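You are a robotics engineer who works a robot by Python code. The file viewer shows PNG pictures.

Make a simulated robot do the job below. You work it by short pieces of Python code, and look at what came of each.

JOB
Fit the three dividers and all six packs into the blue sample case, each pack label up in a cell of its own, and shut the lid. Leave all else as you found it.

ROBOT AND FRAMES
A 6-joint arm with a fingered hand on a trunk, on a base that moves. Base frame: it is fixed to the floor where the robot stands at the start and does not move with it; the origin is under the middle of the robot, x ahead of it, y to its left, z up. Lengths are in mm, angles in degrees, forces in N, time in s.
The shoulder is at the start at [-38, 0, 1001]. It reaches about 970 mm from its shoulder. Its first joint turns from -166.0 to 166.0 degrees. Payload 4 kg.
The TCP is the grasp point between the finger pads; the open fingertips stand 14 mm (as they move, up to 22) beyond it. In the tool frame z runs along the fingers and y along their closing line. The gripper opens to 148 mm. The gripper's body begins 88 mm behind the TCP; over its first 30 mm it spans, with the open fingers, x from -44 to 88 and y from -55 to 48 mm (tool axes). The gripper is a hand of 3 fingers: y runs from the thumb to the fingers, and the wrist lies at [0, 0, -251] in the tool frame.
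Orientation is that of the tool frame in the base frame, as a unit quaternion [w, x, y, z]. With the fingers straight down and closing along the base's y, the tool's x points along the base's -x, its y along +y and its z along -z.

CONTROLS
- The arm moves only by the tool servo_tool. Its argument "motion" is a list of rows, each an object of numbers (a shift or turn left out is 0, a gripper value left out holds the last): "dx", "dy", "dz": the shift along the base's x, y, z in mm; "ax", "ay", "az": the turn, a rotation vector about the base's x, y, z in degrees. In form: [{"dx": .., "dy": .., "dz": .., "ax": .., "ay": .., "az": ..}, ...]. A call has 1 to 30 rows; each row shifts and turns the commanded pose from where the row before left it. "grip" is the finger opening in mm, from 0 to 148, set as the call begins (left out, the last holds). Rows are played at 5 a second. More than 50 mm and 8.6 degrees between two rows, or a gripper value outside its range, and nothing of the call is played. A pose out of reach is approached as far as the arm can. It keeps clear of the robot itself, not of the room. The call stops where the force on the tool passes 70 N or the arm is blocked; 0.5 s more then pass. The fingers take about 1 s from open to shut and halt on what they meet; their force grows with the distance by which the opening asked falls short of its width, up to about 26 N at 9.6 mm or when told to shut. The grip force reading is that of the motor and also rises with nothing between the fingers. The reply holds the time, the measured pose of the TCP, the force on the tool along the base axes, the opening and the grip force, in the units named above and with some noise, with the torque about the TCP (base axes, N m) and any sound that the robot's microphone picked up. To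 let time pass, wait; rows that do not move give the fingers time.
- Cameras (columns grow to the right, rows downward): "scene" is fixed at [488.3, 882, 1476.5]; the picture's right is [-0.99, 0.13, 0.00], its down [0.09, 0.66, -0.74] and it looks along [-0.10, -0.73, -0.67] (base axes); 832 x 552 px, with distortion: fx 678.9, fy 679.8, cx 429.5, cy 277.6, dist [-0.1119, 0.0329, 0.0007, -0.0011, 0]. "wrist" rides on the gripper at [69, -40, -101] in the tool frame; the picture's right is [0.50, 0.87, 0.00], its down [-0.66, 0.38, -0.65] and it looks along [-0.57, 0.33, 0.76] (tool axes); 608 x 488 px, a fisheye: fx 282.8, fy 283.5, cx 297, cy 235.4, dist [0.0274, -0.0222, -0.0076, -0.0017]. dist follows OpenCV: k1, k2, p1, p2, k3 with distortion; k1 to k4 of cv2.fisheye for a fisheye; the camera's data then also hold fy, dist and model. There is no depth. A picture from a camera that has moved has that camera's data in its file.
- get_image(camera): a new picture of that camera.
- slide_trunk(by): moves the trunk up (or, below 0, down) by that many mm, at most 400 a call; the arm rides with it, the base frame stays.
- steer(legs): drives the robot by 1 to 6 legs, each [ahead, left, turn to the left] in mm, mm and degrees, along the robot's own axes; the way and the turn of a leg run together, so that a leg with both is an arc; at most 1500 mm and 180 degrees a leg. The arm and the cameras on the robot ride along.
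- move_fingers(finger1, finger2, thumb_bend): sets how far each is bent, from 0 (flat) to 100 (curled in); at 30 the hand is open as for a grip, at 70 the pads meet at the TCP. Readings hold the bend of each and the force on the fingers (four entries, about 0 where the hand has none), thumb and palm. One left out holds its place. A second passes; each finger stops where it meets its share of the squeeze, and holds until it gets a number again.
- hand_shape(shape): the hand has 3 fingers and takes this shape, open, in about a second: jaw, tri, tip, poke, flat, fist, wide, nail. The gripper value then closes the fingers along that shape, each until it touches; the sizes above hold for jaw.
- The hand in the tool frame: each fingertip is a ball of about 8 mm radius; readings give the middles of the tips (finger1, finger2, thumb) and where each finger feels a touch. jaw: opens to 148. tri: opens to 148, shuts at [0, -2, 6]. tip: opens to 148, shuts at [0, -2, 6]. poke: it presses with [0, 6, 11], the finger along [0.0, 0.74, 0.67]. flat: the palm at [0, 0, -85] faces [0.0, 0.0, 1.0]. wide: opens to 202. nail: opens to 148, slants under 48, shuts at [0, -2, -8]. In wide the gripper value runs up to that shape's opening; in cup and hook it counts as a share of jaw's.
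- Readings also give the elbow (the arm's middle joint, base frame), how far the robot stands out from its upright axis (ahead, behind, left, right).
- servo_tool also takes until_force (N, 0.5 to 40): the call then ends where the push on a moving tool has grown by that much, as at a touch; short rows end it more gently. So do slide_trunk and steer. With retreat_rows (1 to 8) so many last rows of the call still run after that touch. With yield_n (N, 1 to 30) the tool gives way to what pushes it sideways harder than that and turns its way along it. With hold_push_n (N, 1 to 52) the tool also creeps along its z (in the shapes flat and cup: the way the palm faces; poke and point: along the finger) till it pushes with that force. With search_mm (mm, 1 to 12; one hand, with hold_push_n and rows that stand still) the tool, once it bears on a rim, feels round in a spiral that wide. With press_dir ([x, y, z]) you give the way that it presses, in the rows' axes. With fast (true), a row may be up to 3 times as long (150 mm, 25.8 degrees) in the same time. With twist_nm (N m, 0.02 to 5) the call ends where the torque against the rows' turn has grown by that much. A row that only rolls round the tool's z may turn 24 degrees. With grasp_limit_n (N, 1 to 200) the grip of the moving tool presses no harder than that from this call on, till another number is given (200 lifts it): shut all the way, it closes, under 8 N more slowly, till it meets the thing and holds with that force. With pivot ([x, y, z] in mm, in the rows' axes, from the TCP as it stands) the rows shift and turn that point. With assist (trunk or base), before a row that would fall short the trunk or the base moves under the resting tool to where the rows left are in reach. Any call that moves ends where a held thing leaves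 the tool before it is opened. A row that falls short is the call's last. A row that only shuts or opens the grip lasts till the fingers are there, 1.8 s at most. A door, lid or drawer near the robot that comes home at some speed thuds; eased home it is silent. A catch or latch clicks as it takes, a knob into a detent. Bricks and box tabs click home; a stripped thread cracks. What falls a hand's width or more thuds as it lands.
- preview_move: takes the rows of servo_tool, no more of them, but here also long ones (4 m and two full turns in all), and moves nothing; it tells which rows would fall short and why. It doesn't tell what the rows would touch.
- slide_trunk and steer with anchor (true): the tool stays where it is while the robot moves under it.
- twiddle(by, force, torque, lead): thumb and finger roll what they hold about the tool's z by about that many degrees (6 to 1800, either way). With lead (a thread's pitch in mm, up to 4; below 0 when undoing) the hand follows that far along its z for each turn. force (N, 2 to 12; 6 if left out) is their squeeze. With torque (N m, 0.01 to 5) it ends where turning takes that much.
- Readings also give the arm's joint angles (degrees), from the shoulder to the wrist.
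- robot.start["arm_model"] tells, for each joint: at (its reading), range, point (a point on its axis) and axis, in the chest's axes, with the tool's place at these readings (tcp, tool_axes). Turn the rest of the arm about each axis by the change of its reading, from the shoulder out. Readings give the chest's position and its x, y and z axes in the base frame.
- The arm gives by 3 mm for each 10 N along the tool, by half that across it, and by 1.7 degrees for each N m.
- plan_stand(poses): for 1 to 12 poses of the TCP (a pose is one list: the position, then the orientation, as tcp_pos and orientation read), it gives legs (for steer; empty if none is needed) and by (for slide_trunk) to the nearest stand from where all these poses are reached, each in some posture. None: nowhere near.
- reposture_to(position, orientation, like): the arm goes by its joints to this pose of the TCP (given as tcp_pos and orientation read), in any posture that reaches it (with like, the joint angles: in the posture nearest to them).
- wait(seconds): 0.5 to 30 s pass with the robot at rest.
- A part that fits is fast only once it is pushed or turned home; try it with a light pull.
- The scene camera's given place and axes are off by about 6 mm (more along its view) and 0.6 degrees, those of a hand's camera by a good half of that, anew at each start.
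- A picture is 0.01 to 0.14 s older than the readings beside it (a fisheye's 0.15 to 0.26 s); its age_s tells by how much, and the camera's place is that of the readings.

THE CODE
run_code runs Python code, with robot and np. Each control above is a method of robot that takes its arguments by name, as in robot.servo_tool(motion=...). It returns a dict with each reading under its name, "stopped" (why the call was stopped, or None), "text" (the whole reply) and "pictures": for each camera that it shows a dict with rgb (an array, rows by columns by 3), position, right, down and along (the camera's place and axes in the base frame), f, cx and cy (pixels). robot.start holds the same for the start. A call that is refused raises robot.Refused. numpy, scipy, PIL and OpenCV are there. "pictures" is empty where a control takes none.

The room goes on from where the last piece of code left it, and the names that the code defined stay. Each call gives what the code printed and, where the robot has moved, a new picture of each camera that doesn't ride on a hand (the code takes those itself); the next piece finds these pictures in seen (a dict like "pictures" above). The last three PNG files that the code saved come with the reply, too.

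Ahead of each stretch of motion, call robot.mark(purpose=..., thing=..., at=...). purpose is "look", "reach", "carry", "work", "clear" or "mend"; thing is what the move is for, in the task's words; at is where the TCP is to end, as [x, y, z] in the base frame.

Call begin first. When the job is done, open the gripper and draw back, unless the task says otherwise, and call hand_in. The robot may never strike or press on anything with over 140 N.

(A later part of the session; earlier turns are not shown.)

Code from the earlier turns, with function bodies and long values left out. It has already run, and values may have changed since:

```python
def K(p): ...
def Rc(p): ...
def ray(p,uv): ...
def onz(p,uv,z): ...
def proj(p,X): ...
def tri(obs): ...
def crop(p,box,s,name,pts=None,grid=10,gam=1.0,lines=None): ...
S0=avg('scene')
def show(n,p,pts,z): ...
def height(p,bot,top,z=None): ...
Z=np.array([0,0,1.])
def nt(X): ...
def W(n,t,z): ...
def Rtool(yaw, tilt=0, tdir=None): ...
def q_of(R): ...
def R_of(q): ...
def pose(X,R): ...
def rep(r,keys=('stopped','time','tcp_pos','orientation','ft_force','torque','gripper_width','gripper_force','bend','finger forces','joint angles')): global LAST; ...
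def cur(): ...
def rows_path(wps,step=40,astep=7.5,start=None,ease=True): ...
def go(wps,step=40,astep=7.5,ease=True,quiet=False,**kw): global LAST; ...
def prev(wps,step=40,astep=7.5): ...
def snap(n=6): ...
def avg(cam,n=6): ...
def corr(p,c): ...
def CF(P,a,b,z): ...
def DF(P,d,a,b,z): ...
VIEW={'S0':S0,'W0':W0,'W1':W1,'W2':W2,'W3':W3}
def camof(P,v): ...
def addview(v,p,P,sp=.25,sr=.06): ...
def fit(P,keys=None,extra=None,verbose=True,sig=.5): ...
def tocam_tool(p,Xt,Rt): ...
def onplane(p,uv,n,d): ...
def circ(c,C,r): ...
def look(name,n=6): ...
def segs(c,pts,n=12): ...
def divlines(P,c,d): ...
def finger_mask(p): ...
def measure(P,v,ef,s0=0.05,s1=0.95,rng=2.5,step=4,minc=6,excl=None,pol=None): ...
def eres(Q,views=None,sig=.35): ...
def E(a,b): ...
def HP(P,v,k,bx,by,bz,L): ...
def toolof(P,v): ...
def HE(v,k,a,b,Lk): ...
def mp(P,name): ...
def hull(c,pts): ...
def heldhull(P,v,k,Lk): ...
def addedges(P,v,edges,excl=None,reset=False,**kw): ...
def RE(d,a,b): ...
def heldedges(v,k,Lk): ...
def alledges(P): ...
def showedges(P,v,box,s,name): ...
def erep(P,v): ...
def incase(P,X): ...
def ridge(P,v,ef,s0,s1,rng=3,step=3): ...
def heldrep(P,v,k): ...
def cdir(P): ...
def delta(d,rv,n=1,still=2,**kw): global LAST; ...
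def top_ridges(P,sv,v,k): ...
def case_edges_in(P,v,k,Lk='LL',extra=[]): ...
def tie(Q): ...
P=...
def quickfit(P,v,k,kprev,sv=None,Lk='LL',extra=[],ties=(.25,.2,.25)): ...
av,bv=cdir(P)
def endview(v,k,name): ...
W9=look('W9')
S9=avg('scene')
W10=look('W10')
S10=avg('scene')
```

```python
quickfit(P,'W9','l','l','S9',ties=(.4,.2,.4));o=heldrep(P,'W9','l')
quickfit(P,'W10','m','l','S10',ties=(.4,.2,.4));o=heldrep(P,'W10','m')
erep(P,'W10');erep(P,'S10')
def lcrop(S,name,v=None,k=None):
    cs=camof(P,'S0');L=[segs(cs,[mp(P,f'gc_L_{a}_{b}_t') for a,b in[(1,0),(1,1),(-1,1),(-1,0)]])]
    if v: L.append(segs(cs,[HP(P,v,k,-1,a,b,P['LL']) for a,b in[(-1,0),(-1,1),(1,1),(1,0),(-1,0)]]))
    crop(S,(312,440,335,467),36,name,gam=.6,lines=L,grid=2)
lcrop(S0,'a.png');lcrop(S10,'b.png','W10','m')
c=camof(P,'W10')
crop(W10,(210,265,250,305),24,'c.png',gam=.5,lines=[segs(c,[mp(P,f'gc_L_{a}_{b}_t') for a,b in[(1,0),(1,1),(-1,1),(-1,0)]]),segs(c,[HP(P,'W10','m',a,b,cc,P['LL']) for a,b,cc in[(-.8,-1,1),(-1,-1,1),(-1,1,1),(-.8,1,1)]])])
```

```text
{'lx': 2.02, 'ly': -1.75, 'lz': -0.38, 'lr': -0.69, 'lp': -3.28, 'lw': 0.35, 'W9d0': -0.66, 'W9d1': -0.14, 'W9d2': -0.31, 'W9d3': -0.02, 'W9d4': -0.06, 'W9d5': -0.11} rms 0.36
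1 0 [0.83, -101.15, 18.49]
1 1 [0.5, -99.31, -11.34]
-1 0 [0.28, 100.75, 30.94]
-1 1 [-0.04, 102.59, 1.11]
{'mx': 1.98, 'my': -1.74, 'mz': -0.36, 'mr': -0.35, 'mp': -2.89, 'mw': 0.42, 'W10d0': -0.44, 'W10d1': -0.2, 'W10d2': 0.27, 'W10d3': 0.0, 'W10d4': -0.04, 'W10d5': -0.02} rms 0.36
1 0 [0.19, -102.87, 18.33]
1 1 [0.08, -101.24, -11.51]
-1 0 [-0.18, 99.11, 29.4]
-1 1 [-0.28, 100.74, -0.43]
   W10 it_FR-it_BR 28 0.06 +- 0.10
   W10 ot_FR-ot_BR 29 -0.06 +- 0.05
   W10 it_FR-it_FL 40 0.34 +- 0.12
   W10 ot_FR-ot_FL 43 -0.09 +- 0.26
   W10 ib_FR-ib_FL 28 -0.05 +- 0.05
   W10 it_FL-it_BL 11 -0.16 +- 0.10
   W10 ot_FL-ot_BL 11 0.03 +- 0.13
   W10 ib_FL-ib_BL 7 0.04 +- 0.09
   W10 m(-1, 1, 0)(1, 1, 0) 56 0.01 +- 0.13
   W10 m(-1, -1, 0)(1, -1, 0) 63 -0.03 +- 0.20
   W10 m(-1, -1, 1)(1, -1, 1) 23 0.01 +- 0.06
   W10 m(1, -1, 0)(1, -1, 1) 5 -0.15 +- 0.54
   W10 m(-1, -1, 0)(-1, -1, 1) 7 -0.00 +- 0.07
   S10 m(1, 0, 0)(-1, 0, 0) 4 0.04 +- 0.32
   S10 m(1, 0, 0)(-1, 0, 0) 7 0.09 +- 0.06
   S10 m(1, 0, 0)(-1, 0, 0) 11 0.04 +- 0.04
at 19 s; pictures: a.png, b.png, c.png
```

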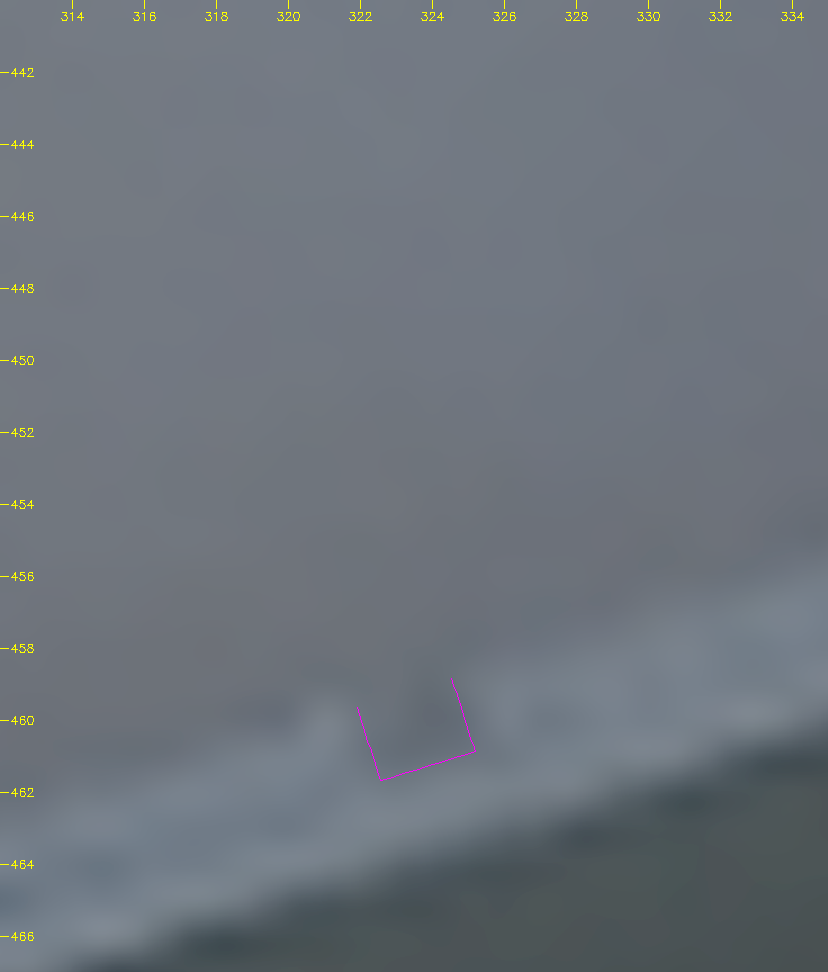

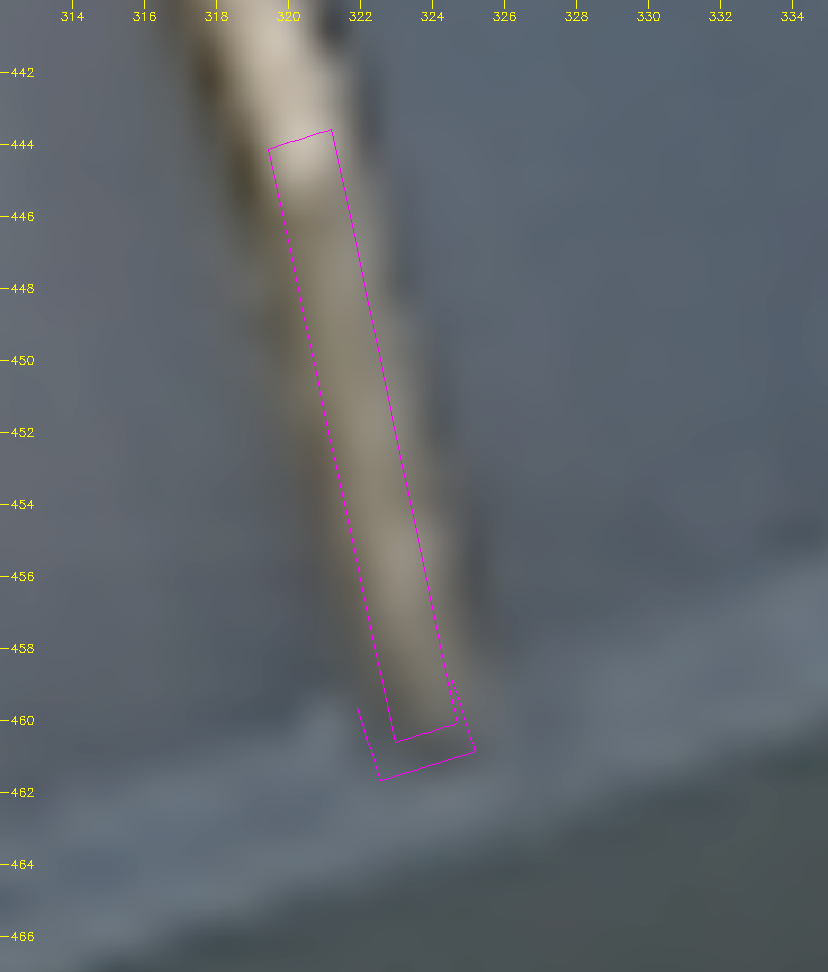

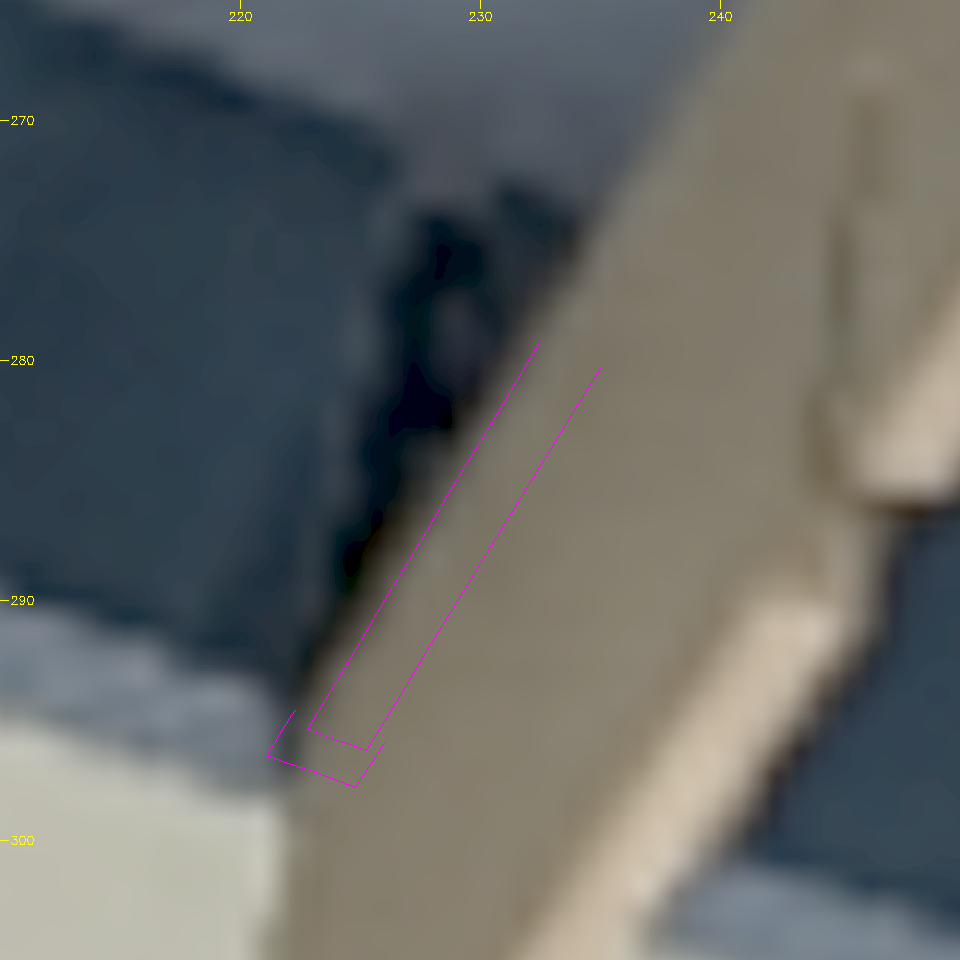

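```python
def rowsof(*steps):
    out=[]
    for d,rv,n in steps:
        out+=[dict(zip(('dx','dy','dz','ax','ay','az'),[float(x)/n for x in list(d)+list(rv)])) for i in range(n)]
    return out
O3=np.zeros(3)
r=robot.servo_tool(motion=rowsof((-7*Z+1.7*bv,-3.1*av,3),(-12*Z,O3,4)),until_force=5);rep(r);print(r['text'][:400])
W11=look('W11');S11=avg('scene');VIEW['S11']=S11
crop(W11,(180,0,560,350),3.3,'a.png',gam=.6)
crop(S11,(240,310,390,490),6,'c.png',gam=.7)
```

```text
{'stopped': None, 'time': 20.7, 'tcp_pos': [572.6, 365.4, 830.5], 'orientation': [0.016, 0.791, -0.611, 0.02], 'ft_force': [2.3, 0.1, 3.4], 'torque': [0.08, -0.04, -0.02], 'gripper_width': 0.0, 'gripper_force': 25.6, 'bend': [71.0, 71.0, 70.0], 'finger forces': [0.0, 0.0, 0.0, 0.1, 28.3, 0.0], 'joint angles': [-18.9, 18.6, 0.0, 107.8, -9.4, 44.2, -155.7]}
  nt [640.9 225.  830.5]
time: 20.7
tcp_pos: [572.6, 365.4, 830.5]
orientation: [0.016, 0.791, -0.611, 0.02]
ft_force: [2.3, 0.1, 3.4]
torque: [0.08, -0.04, -0.02]
gripper_width: 0.0
gripper_force: 25.6
shape: jaw
bend: [71.0, 71.0, 70.0]
finger forces: [0.0, 0.0, 0.0, 0.1, 28.3, 0.0]
fingertips: [[4.8, 3.6, 4.9], [-5.3, 4.1, 4.9], [0.0, -7.1, 5.9]]
touch: [-, -, [0.3, -3.3, 6.1]]
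joint angles: [-18.9, 18.6, 0.0, 107.8, -
at 21 s; pictures: scene, a.png, c.png
```

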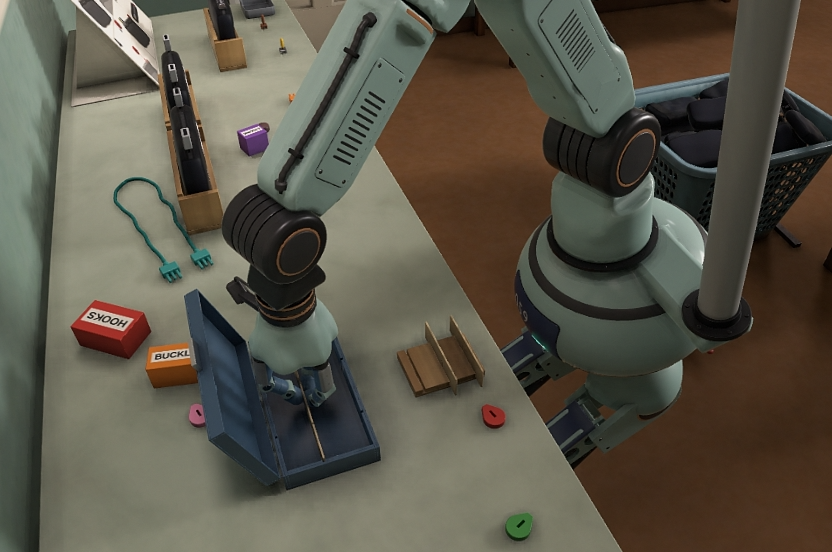

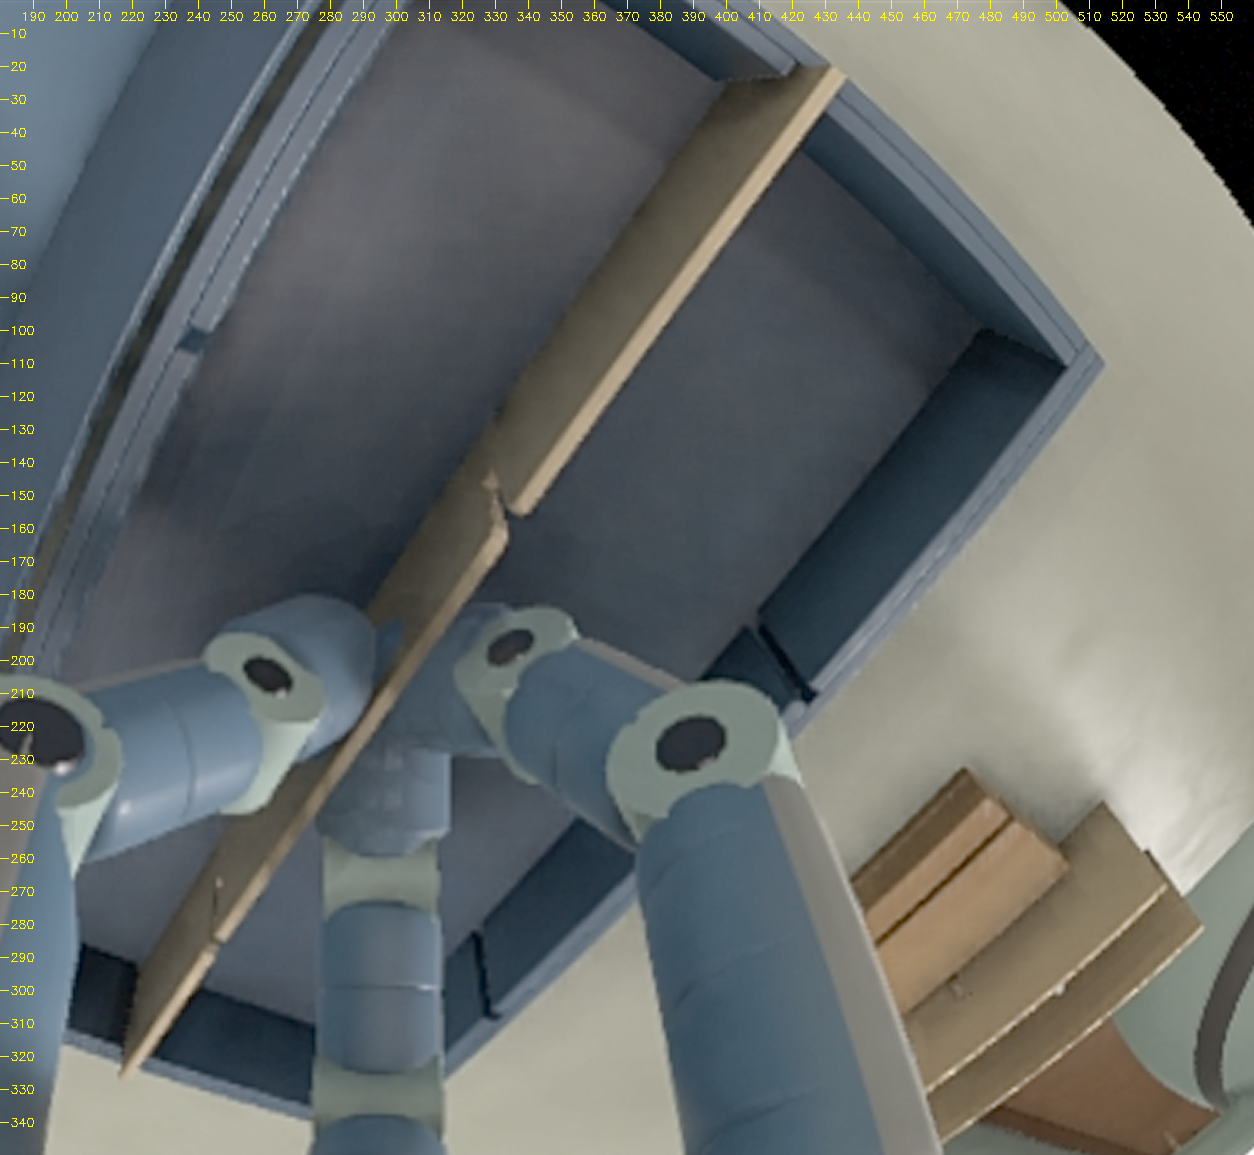

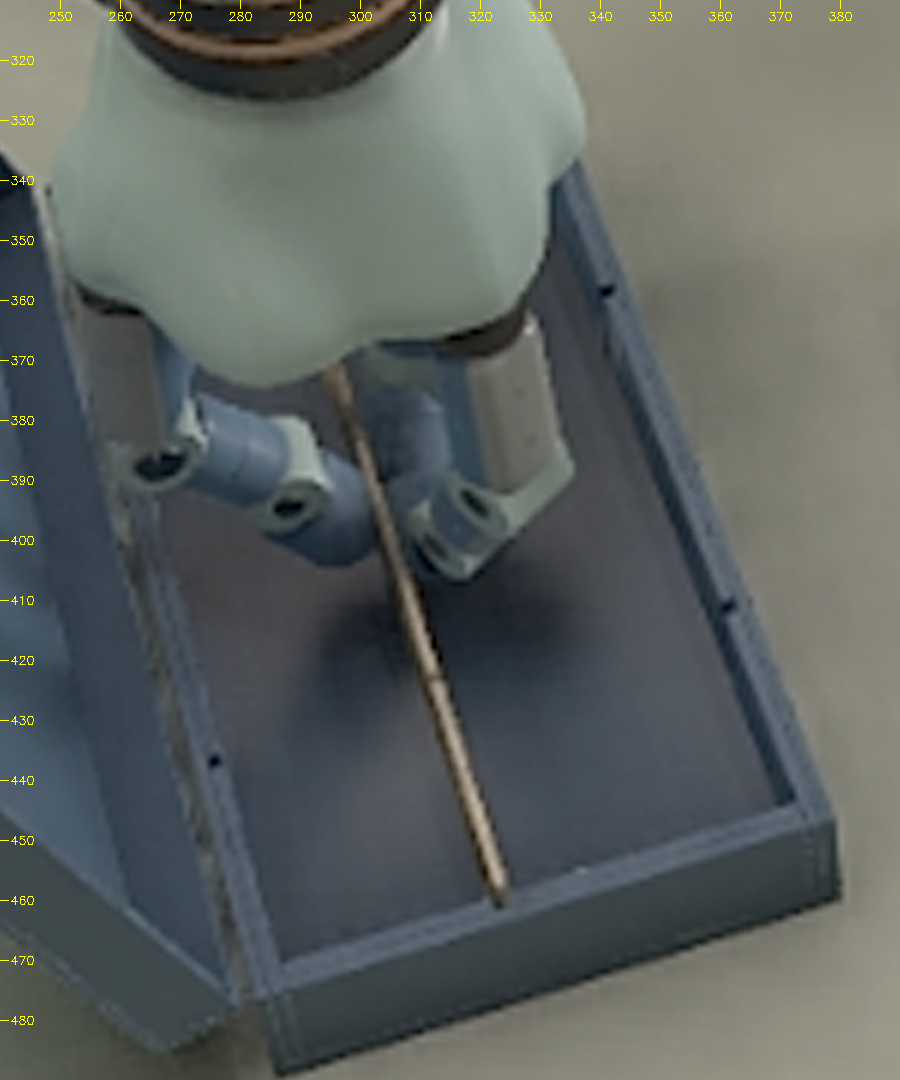

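```python
quickfit(P,'W11','n','m','S11',ties=(.5,.2,.5));o=heldrep(P,'W11','n')
c=camof(P,'W11')
zt_=o[1,0][2]/2+o[-1,0][2]/2+P['zr']
L=[]
for g in('gb1','gb2'):
    for s in(-1.5,1.5): L.append(segs(c,[CF(P,P['ga']-4,P[g]+s,zt_),CF(P,P['ga']+4,P[g]+s,zt_)]))
crop(W11,(315,135,355,175),24,'a.png',gam=.6,lines=L,grid=5)
crop(W11,(225,260,265,300),24,'b.png',gam=.6,lines=L,grid=5)
crop(W11,(440,220,560,350),8,'c.png',gam=.7)
```

```text
{'nx': 1.37, 'ny': -1.9, 'nz': -0.4, 'nr': -0.3, 'np': -1.12, 'nw': 0.21, 'W11d0': -0.39, 'W11d1': -0.31, 'W11d2': -1.26, 'W11d3': 0.02, 'W11d4': 0.01, 'W11d5': -0.04} rms 0.6
1 0 [0.7, -101.08, 11.74]
1 1 [0.52, -102.02, -18.13]
-1 0 [-0.47, 101.1, 5.38]
-1 1 [-0.65, 100.16, -24.49]
at 21 s; pictures: a.png, b.png, c.png
```

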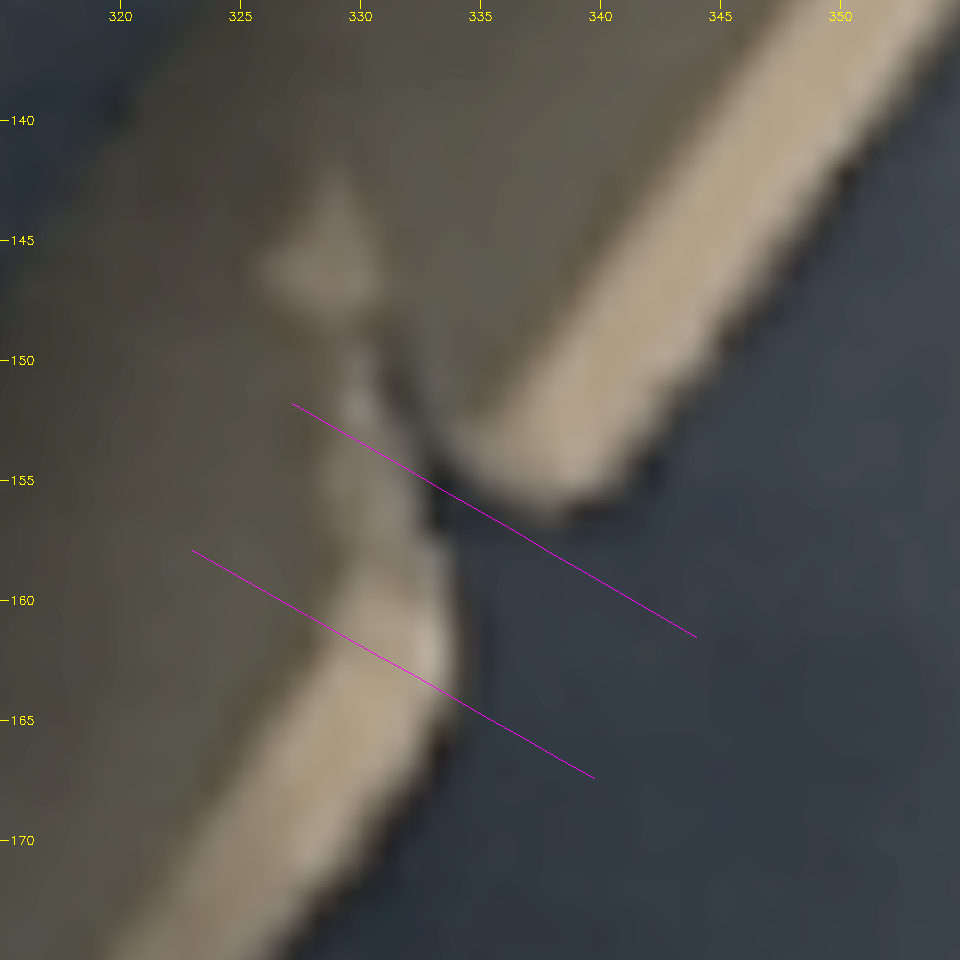

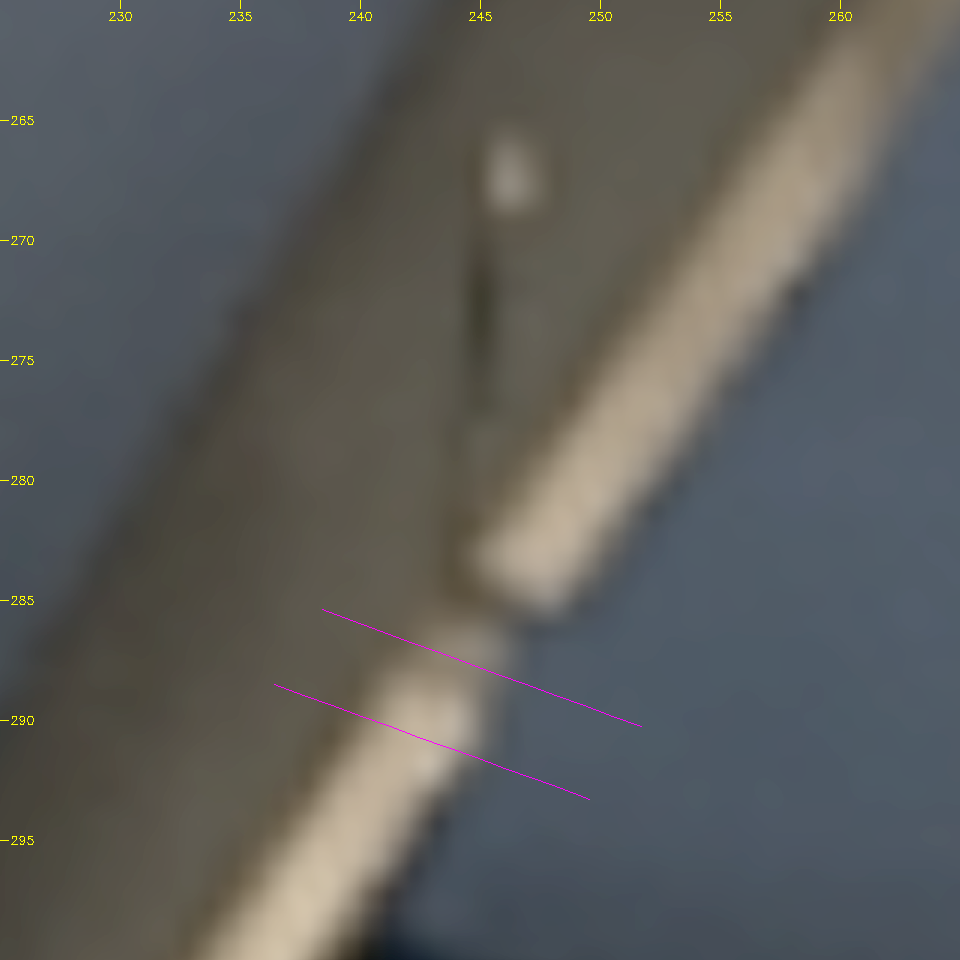

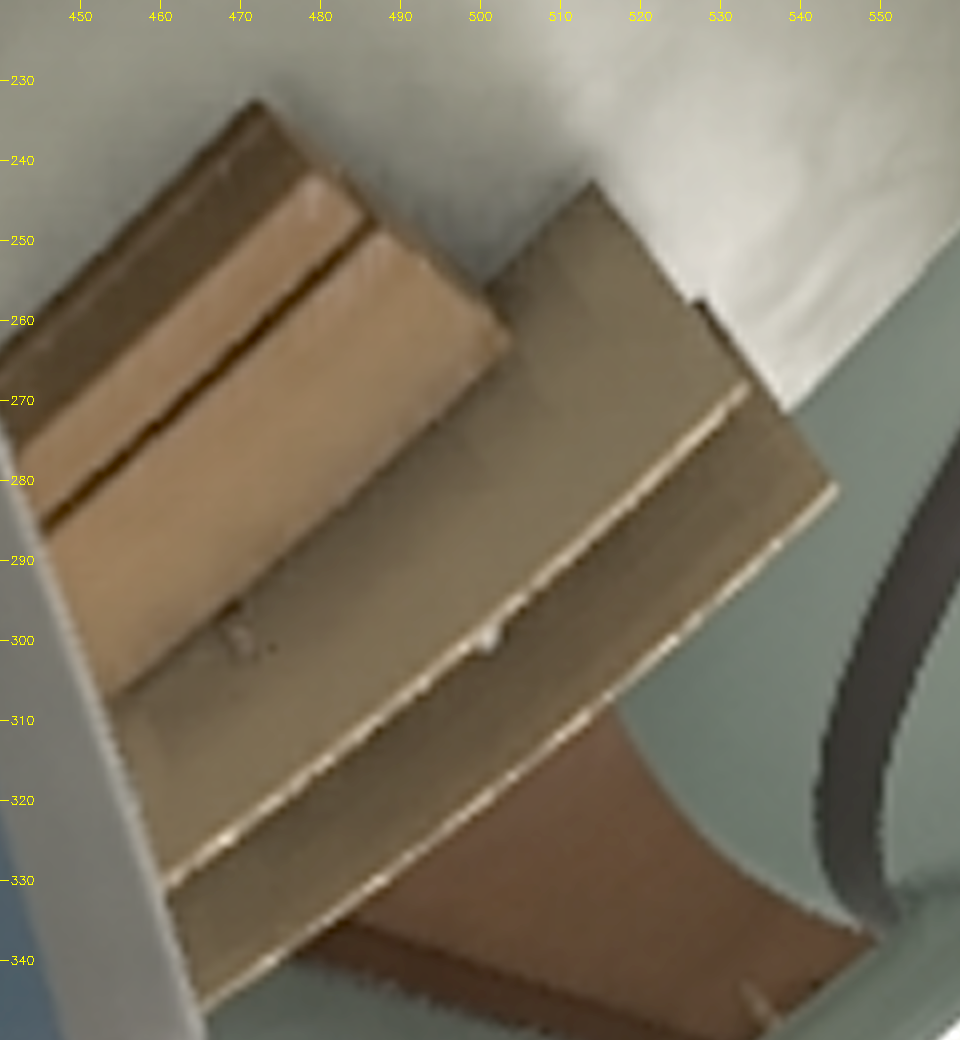

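```python
r=robot.servo_tool(motion=rowsof((-3.5*Z+0.3*av,2.2*av,2),(-1.5*Z,O3,1))+[{'dz':0}],until_force=5);rep(r)
W12=look('W12');S12=avg('scene');VIEW['S12']=S12
quickfit(P,'W12','o','n','S12',ties=(.5,.2,.5));quickfit(P,'W12','o','o','S12',ties=(.5,.2,.5));o=heldrep(P,'W12','o')
c=camof(P,'W12')
zt_=o[1,0][2]/2+o[-1,0][2]/2+P['zr']
L=[]
for g in('gb1','gb2'):
    for s in(-1.5,1.5): L.append(segs(c,[CF(P,P['ga']-4,P[g]+s,zt_),CF(P,P['ga']+4,P[g]+s,zt_)]))
crop(W12,(315,135,355,175),20,'a.png',gam=.6,lines=L,grid=5)
crop(W12,(225,260,265,300),20,'b.png',gam=.6,lines=L,grid=5)
showedges(P,'W12',(190,0,520,350),3.4,'c.png')
```

```text
{'stopped': "stopped in row 3: the force on the tool changed by as much as was asked; the commanded pose now lies on the row's line, as far along as the tool got", 'time': 21.7, 'tcp_pos': [572.6, 365.2, 830.5], 'orientation': [0.005, 0.791, -0.612, 0.01], 'ft_force': [2.7, 0.0, 1.6], 'torque': [0.06, -0.03, 0.02], 'gripper_width': 0.0, 'gripper_force': 25.9, 'bend': [71.0, 71.0, 70.0], 'finger forces': [0.1, 0.1, 0.0, 0.0, 28.5, 0.0], 'joint angles': [-18.0, 18.3, 0.0, 108.3, -7.0, 43.1, -158.2]}
  nt [640.9 224.8 830.5]
{'ox': 0.93, 'oy': -2.0, 'oz': -0.81, 'or': -0.34, 'op': -0.68, 'ow': 0.28, 'W12d0': -0.75, 'W12d1': -0.96, 'W12d2': 0.06, 'W12d3': 0.07, 'W12d4': 0.03, 'W12d5': 0.06} rms 0.58
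{'ox': 0.65, 'oy': -2.11, 'oz': -1.1, 'or': -0.26, 'op': -0.46, 'ow': 0.21, 'W12d0': -0.72, 'W12d1': -0.96, 'W12d2': 0.07, 'W12d3': 0.07, 'W12d4': 0.03, 'W12d5': 0.06} rms 0.59
1 0 [0.73, -100.71, 9.6]
1 1 [0.69, -101.22, -20.28]
-1 0 [-0.44, 101.54, 6.16]
-1 1 [-0.47, 101.04, -23.72]
at 22 s; pictures: scene, a.png, b.png, c.png
```

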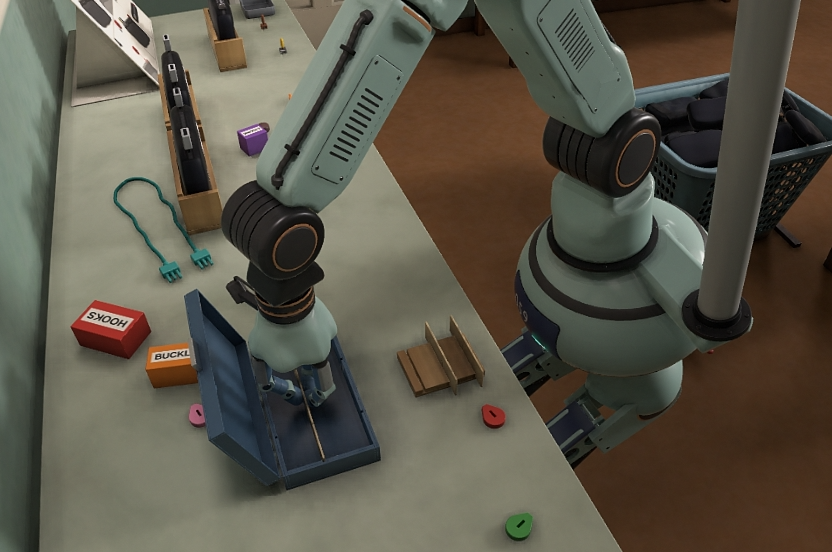

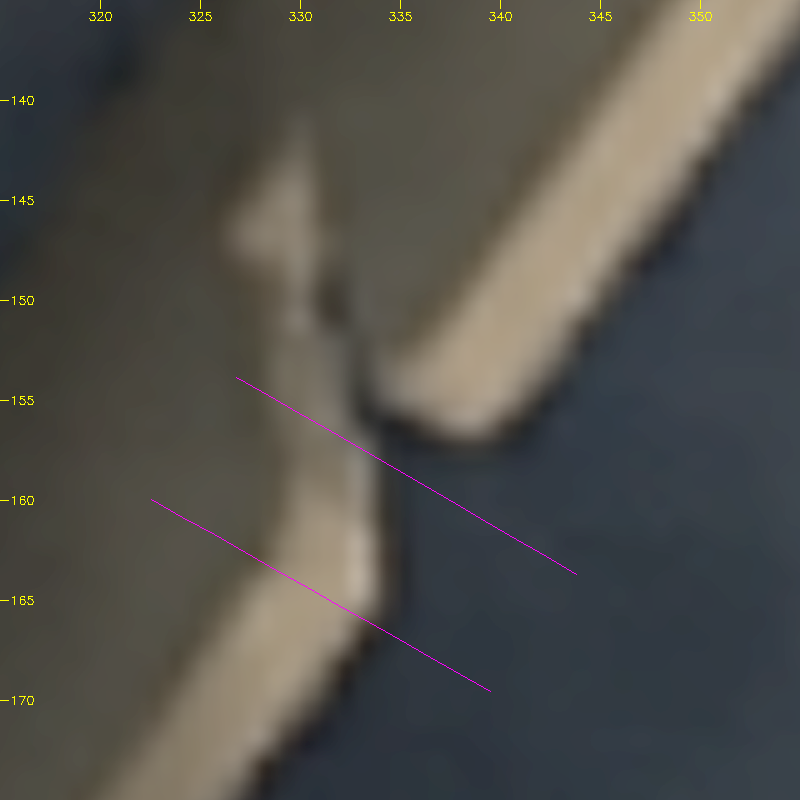

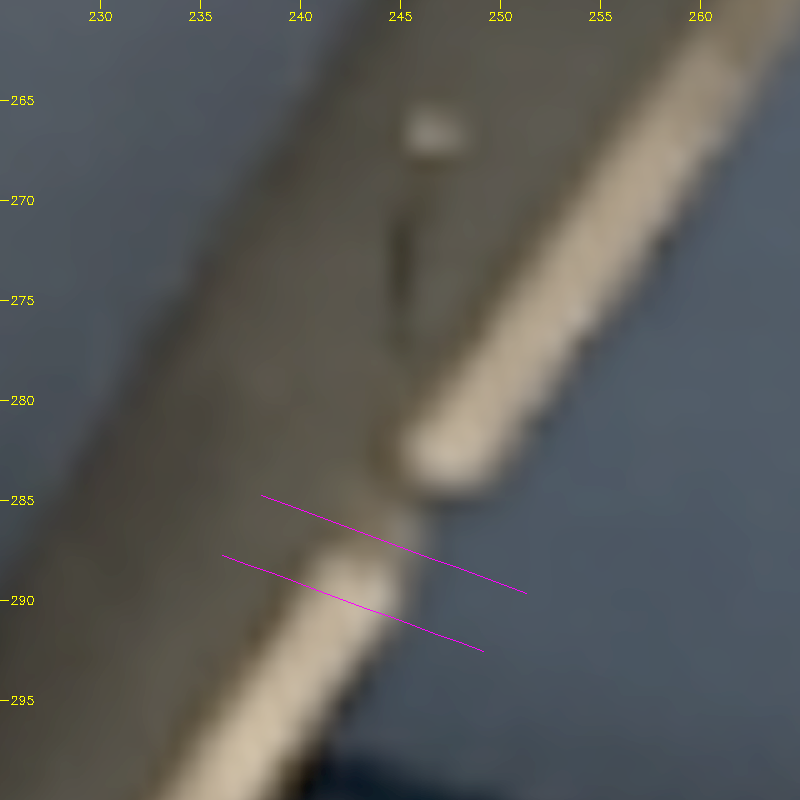

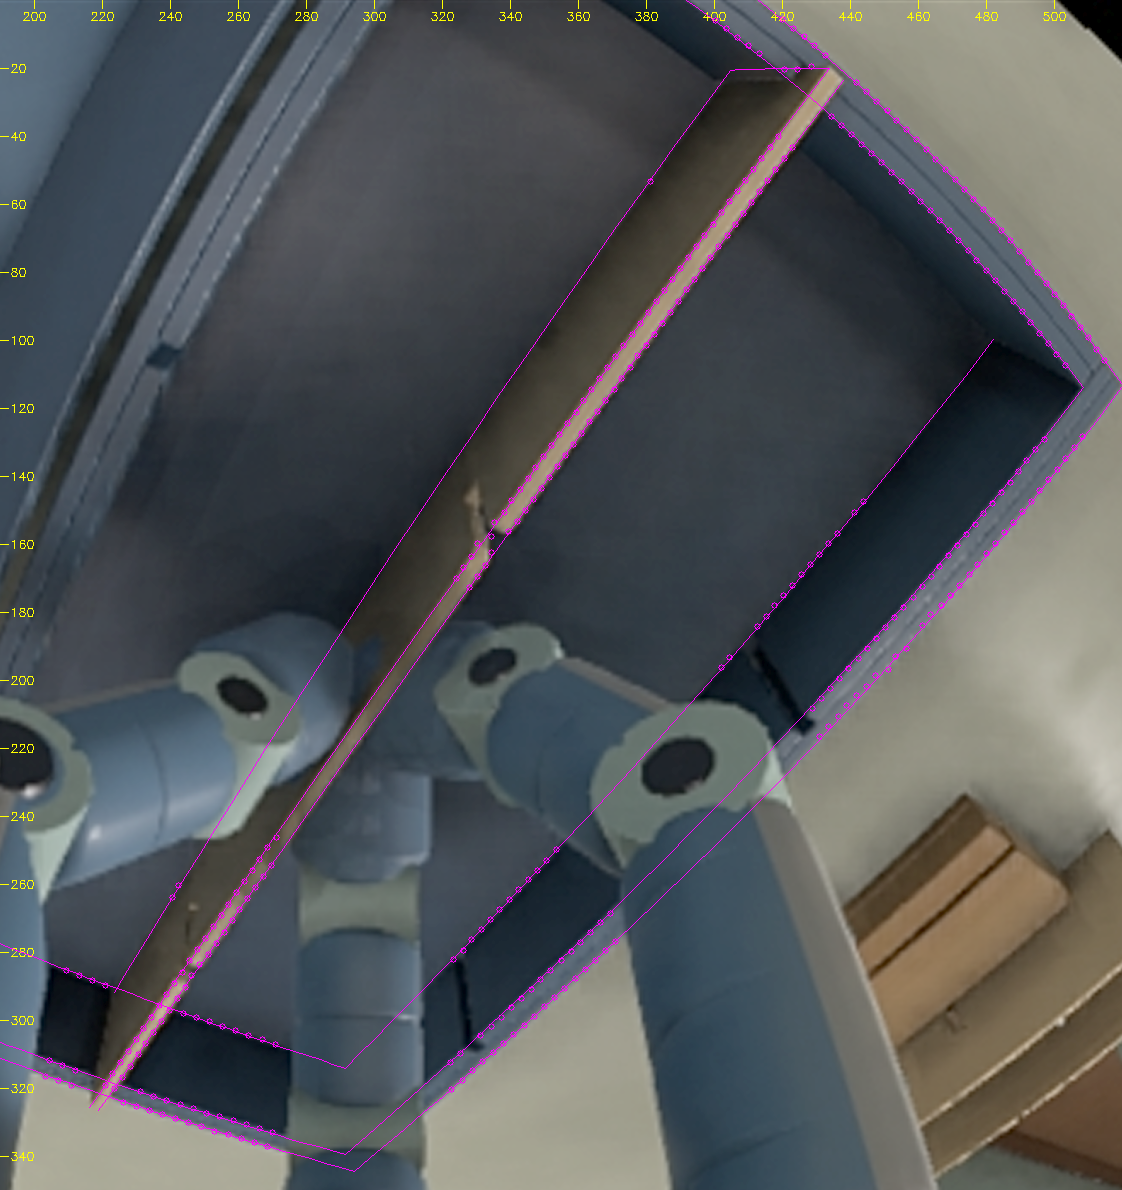

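```python
robot.mark(purpose='clear',thing='long divider',at=(cur()[0]+[0,0,30]).tolist())
r=robot.servo_tool(motion=[{'dz':0}],grip=18);rep(r)
W13=look('W13')
X,R=cur()
Rs2=Rtool(13.2+P['s2yaw']+180)
G2=DF(P,'s2',-3.0,-21,830.5)
robot.mark(purpose='reach',thing='short divider',at=G2.tolist())
r=go([(X+[0,0,22],R),(W(610,220,868),Rs2),(W(490,204,868),Rs2),(G2+[0,0,17],Rs2)],step=35)
W14=look('W14');S14=avg('scene');VIEW['S14']=S14
c=camof(P,'W14')
crop(W14,(130,0,500,340),3.4,'a.png',gam=.8,lines=divlines(P,c,'s1')+divlines(P,c,'s2'))
cs=camof(P,'S0')
crop(S14,(240,310,390,490),6,'c.png',gam=.7,lines=[segs(cs,[CF(P,P['ga']+3,-101.2,829.5),CF(P,P['ga']-3,-101.2,829.5)]),segs(cs,[CF(P,P['ga']+3,101.2,829.5),CF(P,P['ga']-3,101.2,829.5)])])
crop(W13,(190,0,520,350),3.4,'b.png',gam=.6)
```

```text
{'stopped': None, 'time': 23.2, 'tcp_pos': [571.2, 365.6, 829.6], 'orientation': [0.005, 0.79, -0.613, 0.004], 'ft_force': [-0.2, 0.5, 0.2], 'torque': [0.0, -0.01, 0.04], 'gripper_width': 18.7, 'gripper_force': 0.1, 'bend': [65.0, 65.0, 65.0], 'finger forces': [0.0, 0.0, 0.1, 0.0, 0.1, 0.0], 'joint angles': [-17.7, 18.2, 0.0, 108.4, -5.9, 43.0, -159.3]}
  nt [639.6 225.5 829.6]
{'stopped': None, 'time': 25.2, 'tcp_pos': [405.0, 302.5, 849.3], 'orientation': [-0.003, 0.787, -0.616, 0.002], 'ft_force': [0.1, 0.7, 0.5], 'torque': [-0.02, 0.0, 0.0], 'gripper_width': 18.7, 'gripper_force': 0.1, 'bend': [65.0, 65.0, 65.0], 'finger forces': [0.0, 0.1, 0.0, 0.1, 0.0, 0.1], 'joint angles': [-23.8, -4.0, 0.0, 140.6, -8.5, 33.0, -150.0]}
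  nt [463.4 202.  849.3]
  rows 8 err [0.  1.4 1.8] [ 0.1 -0.4  0. ]
at 25 s; pictures: scene, a.png, c.png, b.png
```

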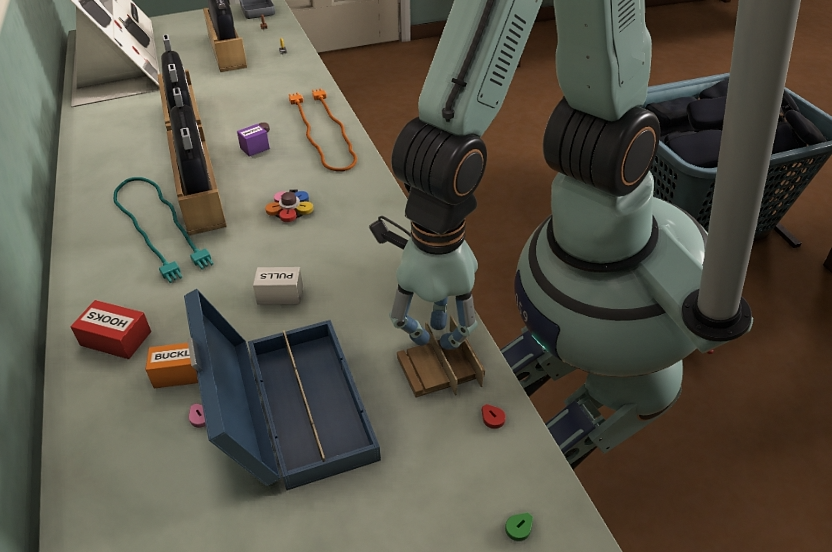

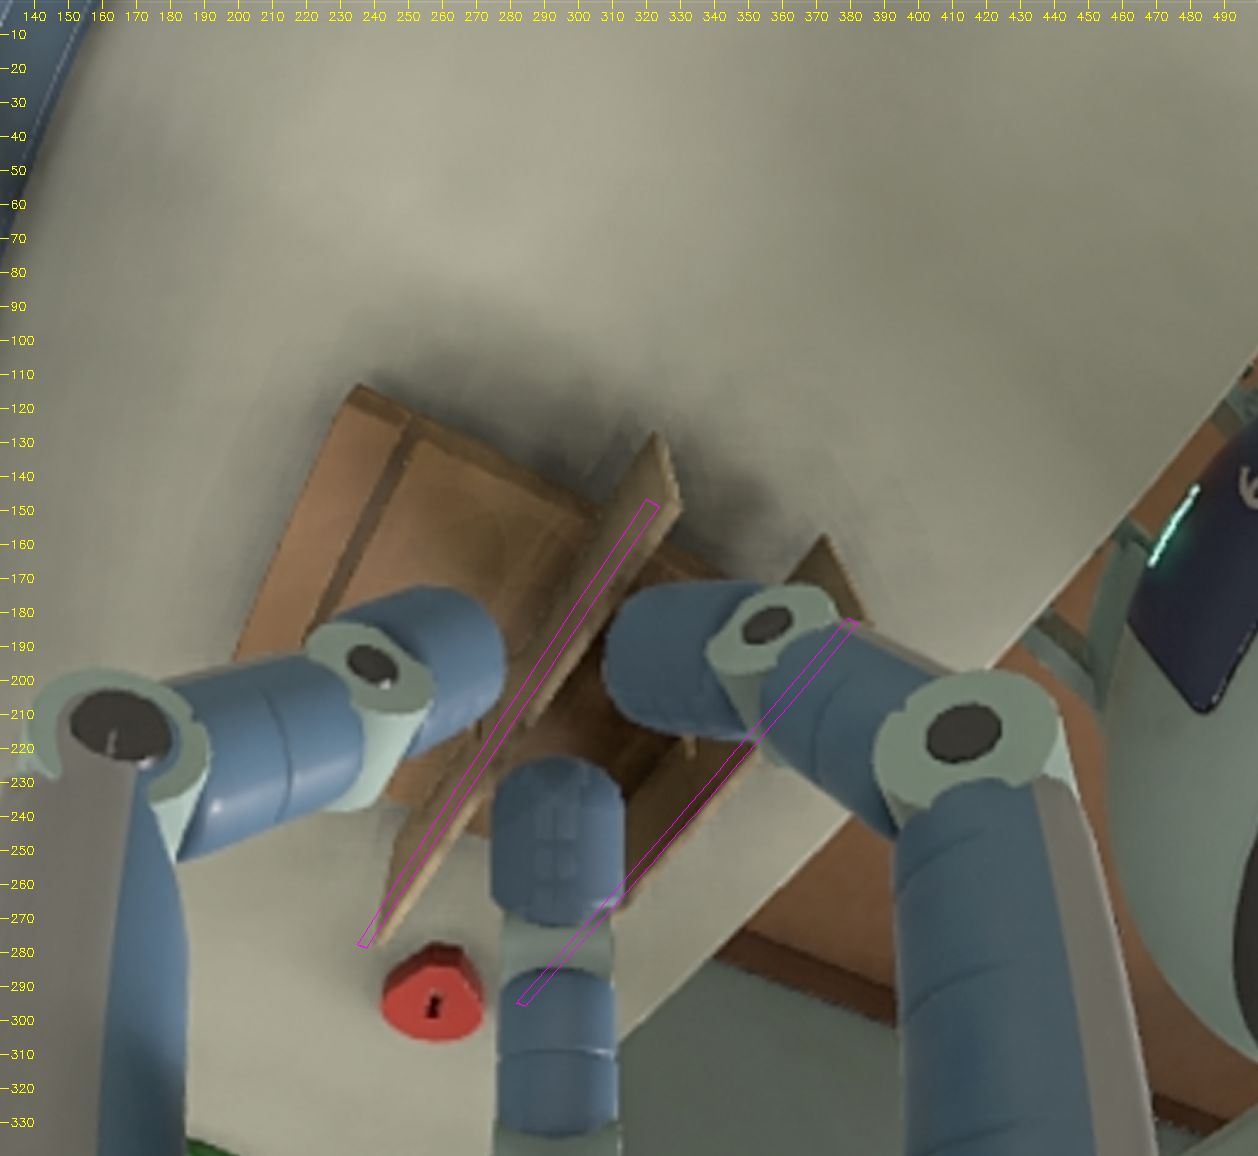

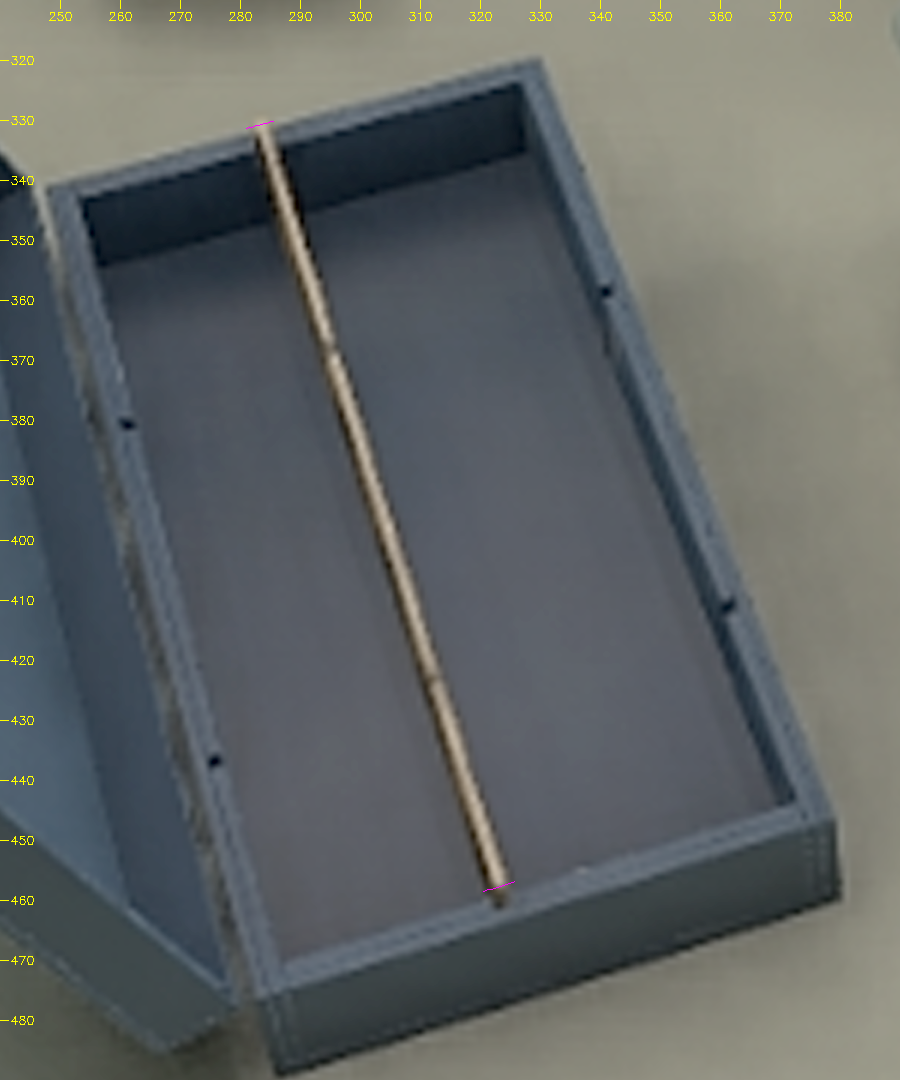

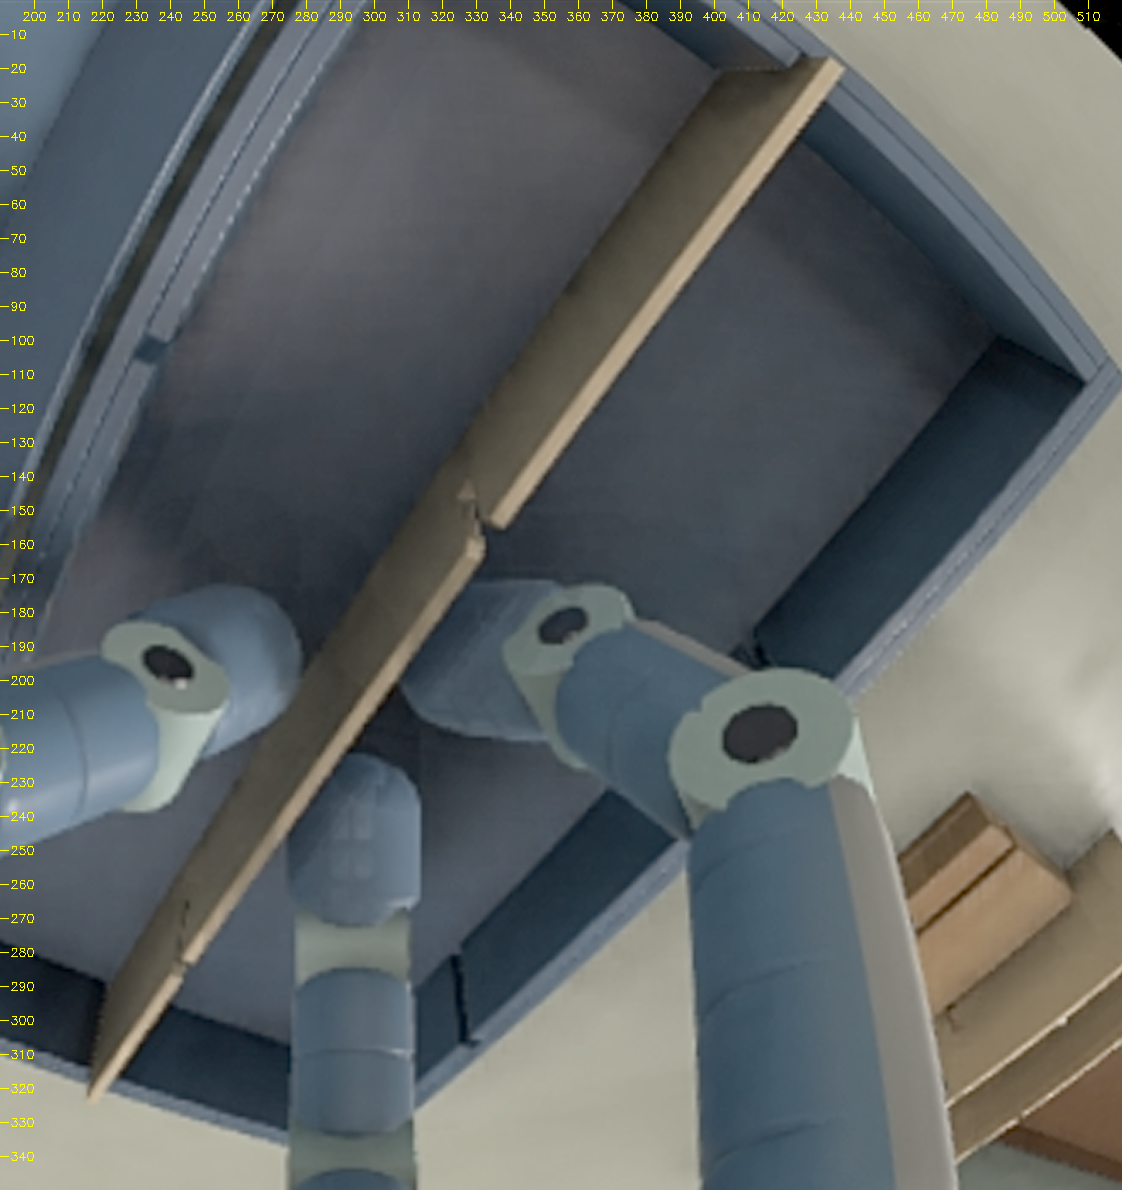

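```python
W14b=avg('wrist');print(W14b['position'],W14['position'],W14b['age_s'],np.abs(W14b['rgb'].astype(int)-W14['rgb']).mean())
print(toolof(P,'W14')[0],W14['tcp'])
cs=camof(P,'S0')
crop(S14,(380,290,500,410),8,'c.png',gam=.7,lines=divlines(P,cs,'s1')+divlines(P,cs,'s2'))
c=camof(P,'W14')
crop(W14b,(200,100,420,320),5,'a.png',gam=.7,lines=divlines(P,c,'s1')+divlines(P,c,'s2'),pts=[proj(c,mp(P,'red'))])
```

```text
[459.9 244.4 950.6] [459.9 244.4 950.6] 0.195 2.0709933132010354
[405.2 301.8 849.4] [405.  302.5 849.3]
at 25 s; pictures: c.png, a.png
```

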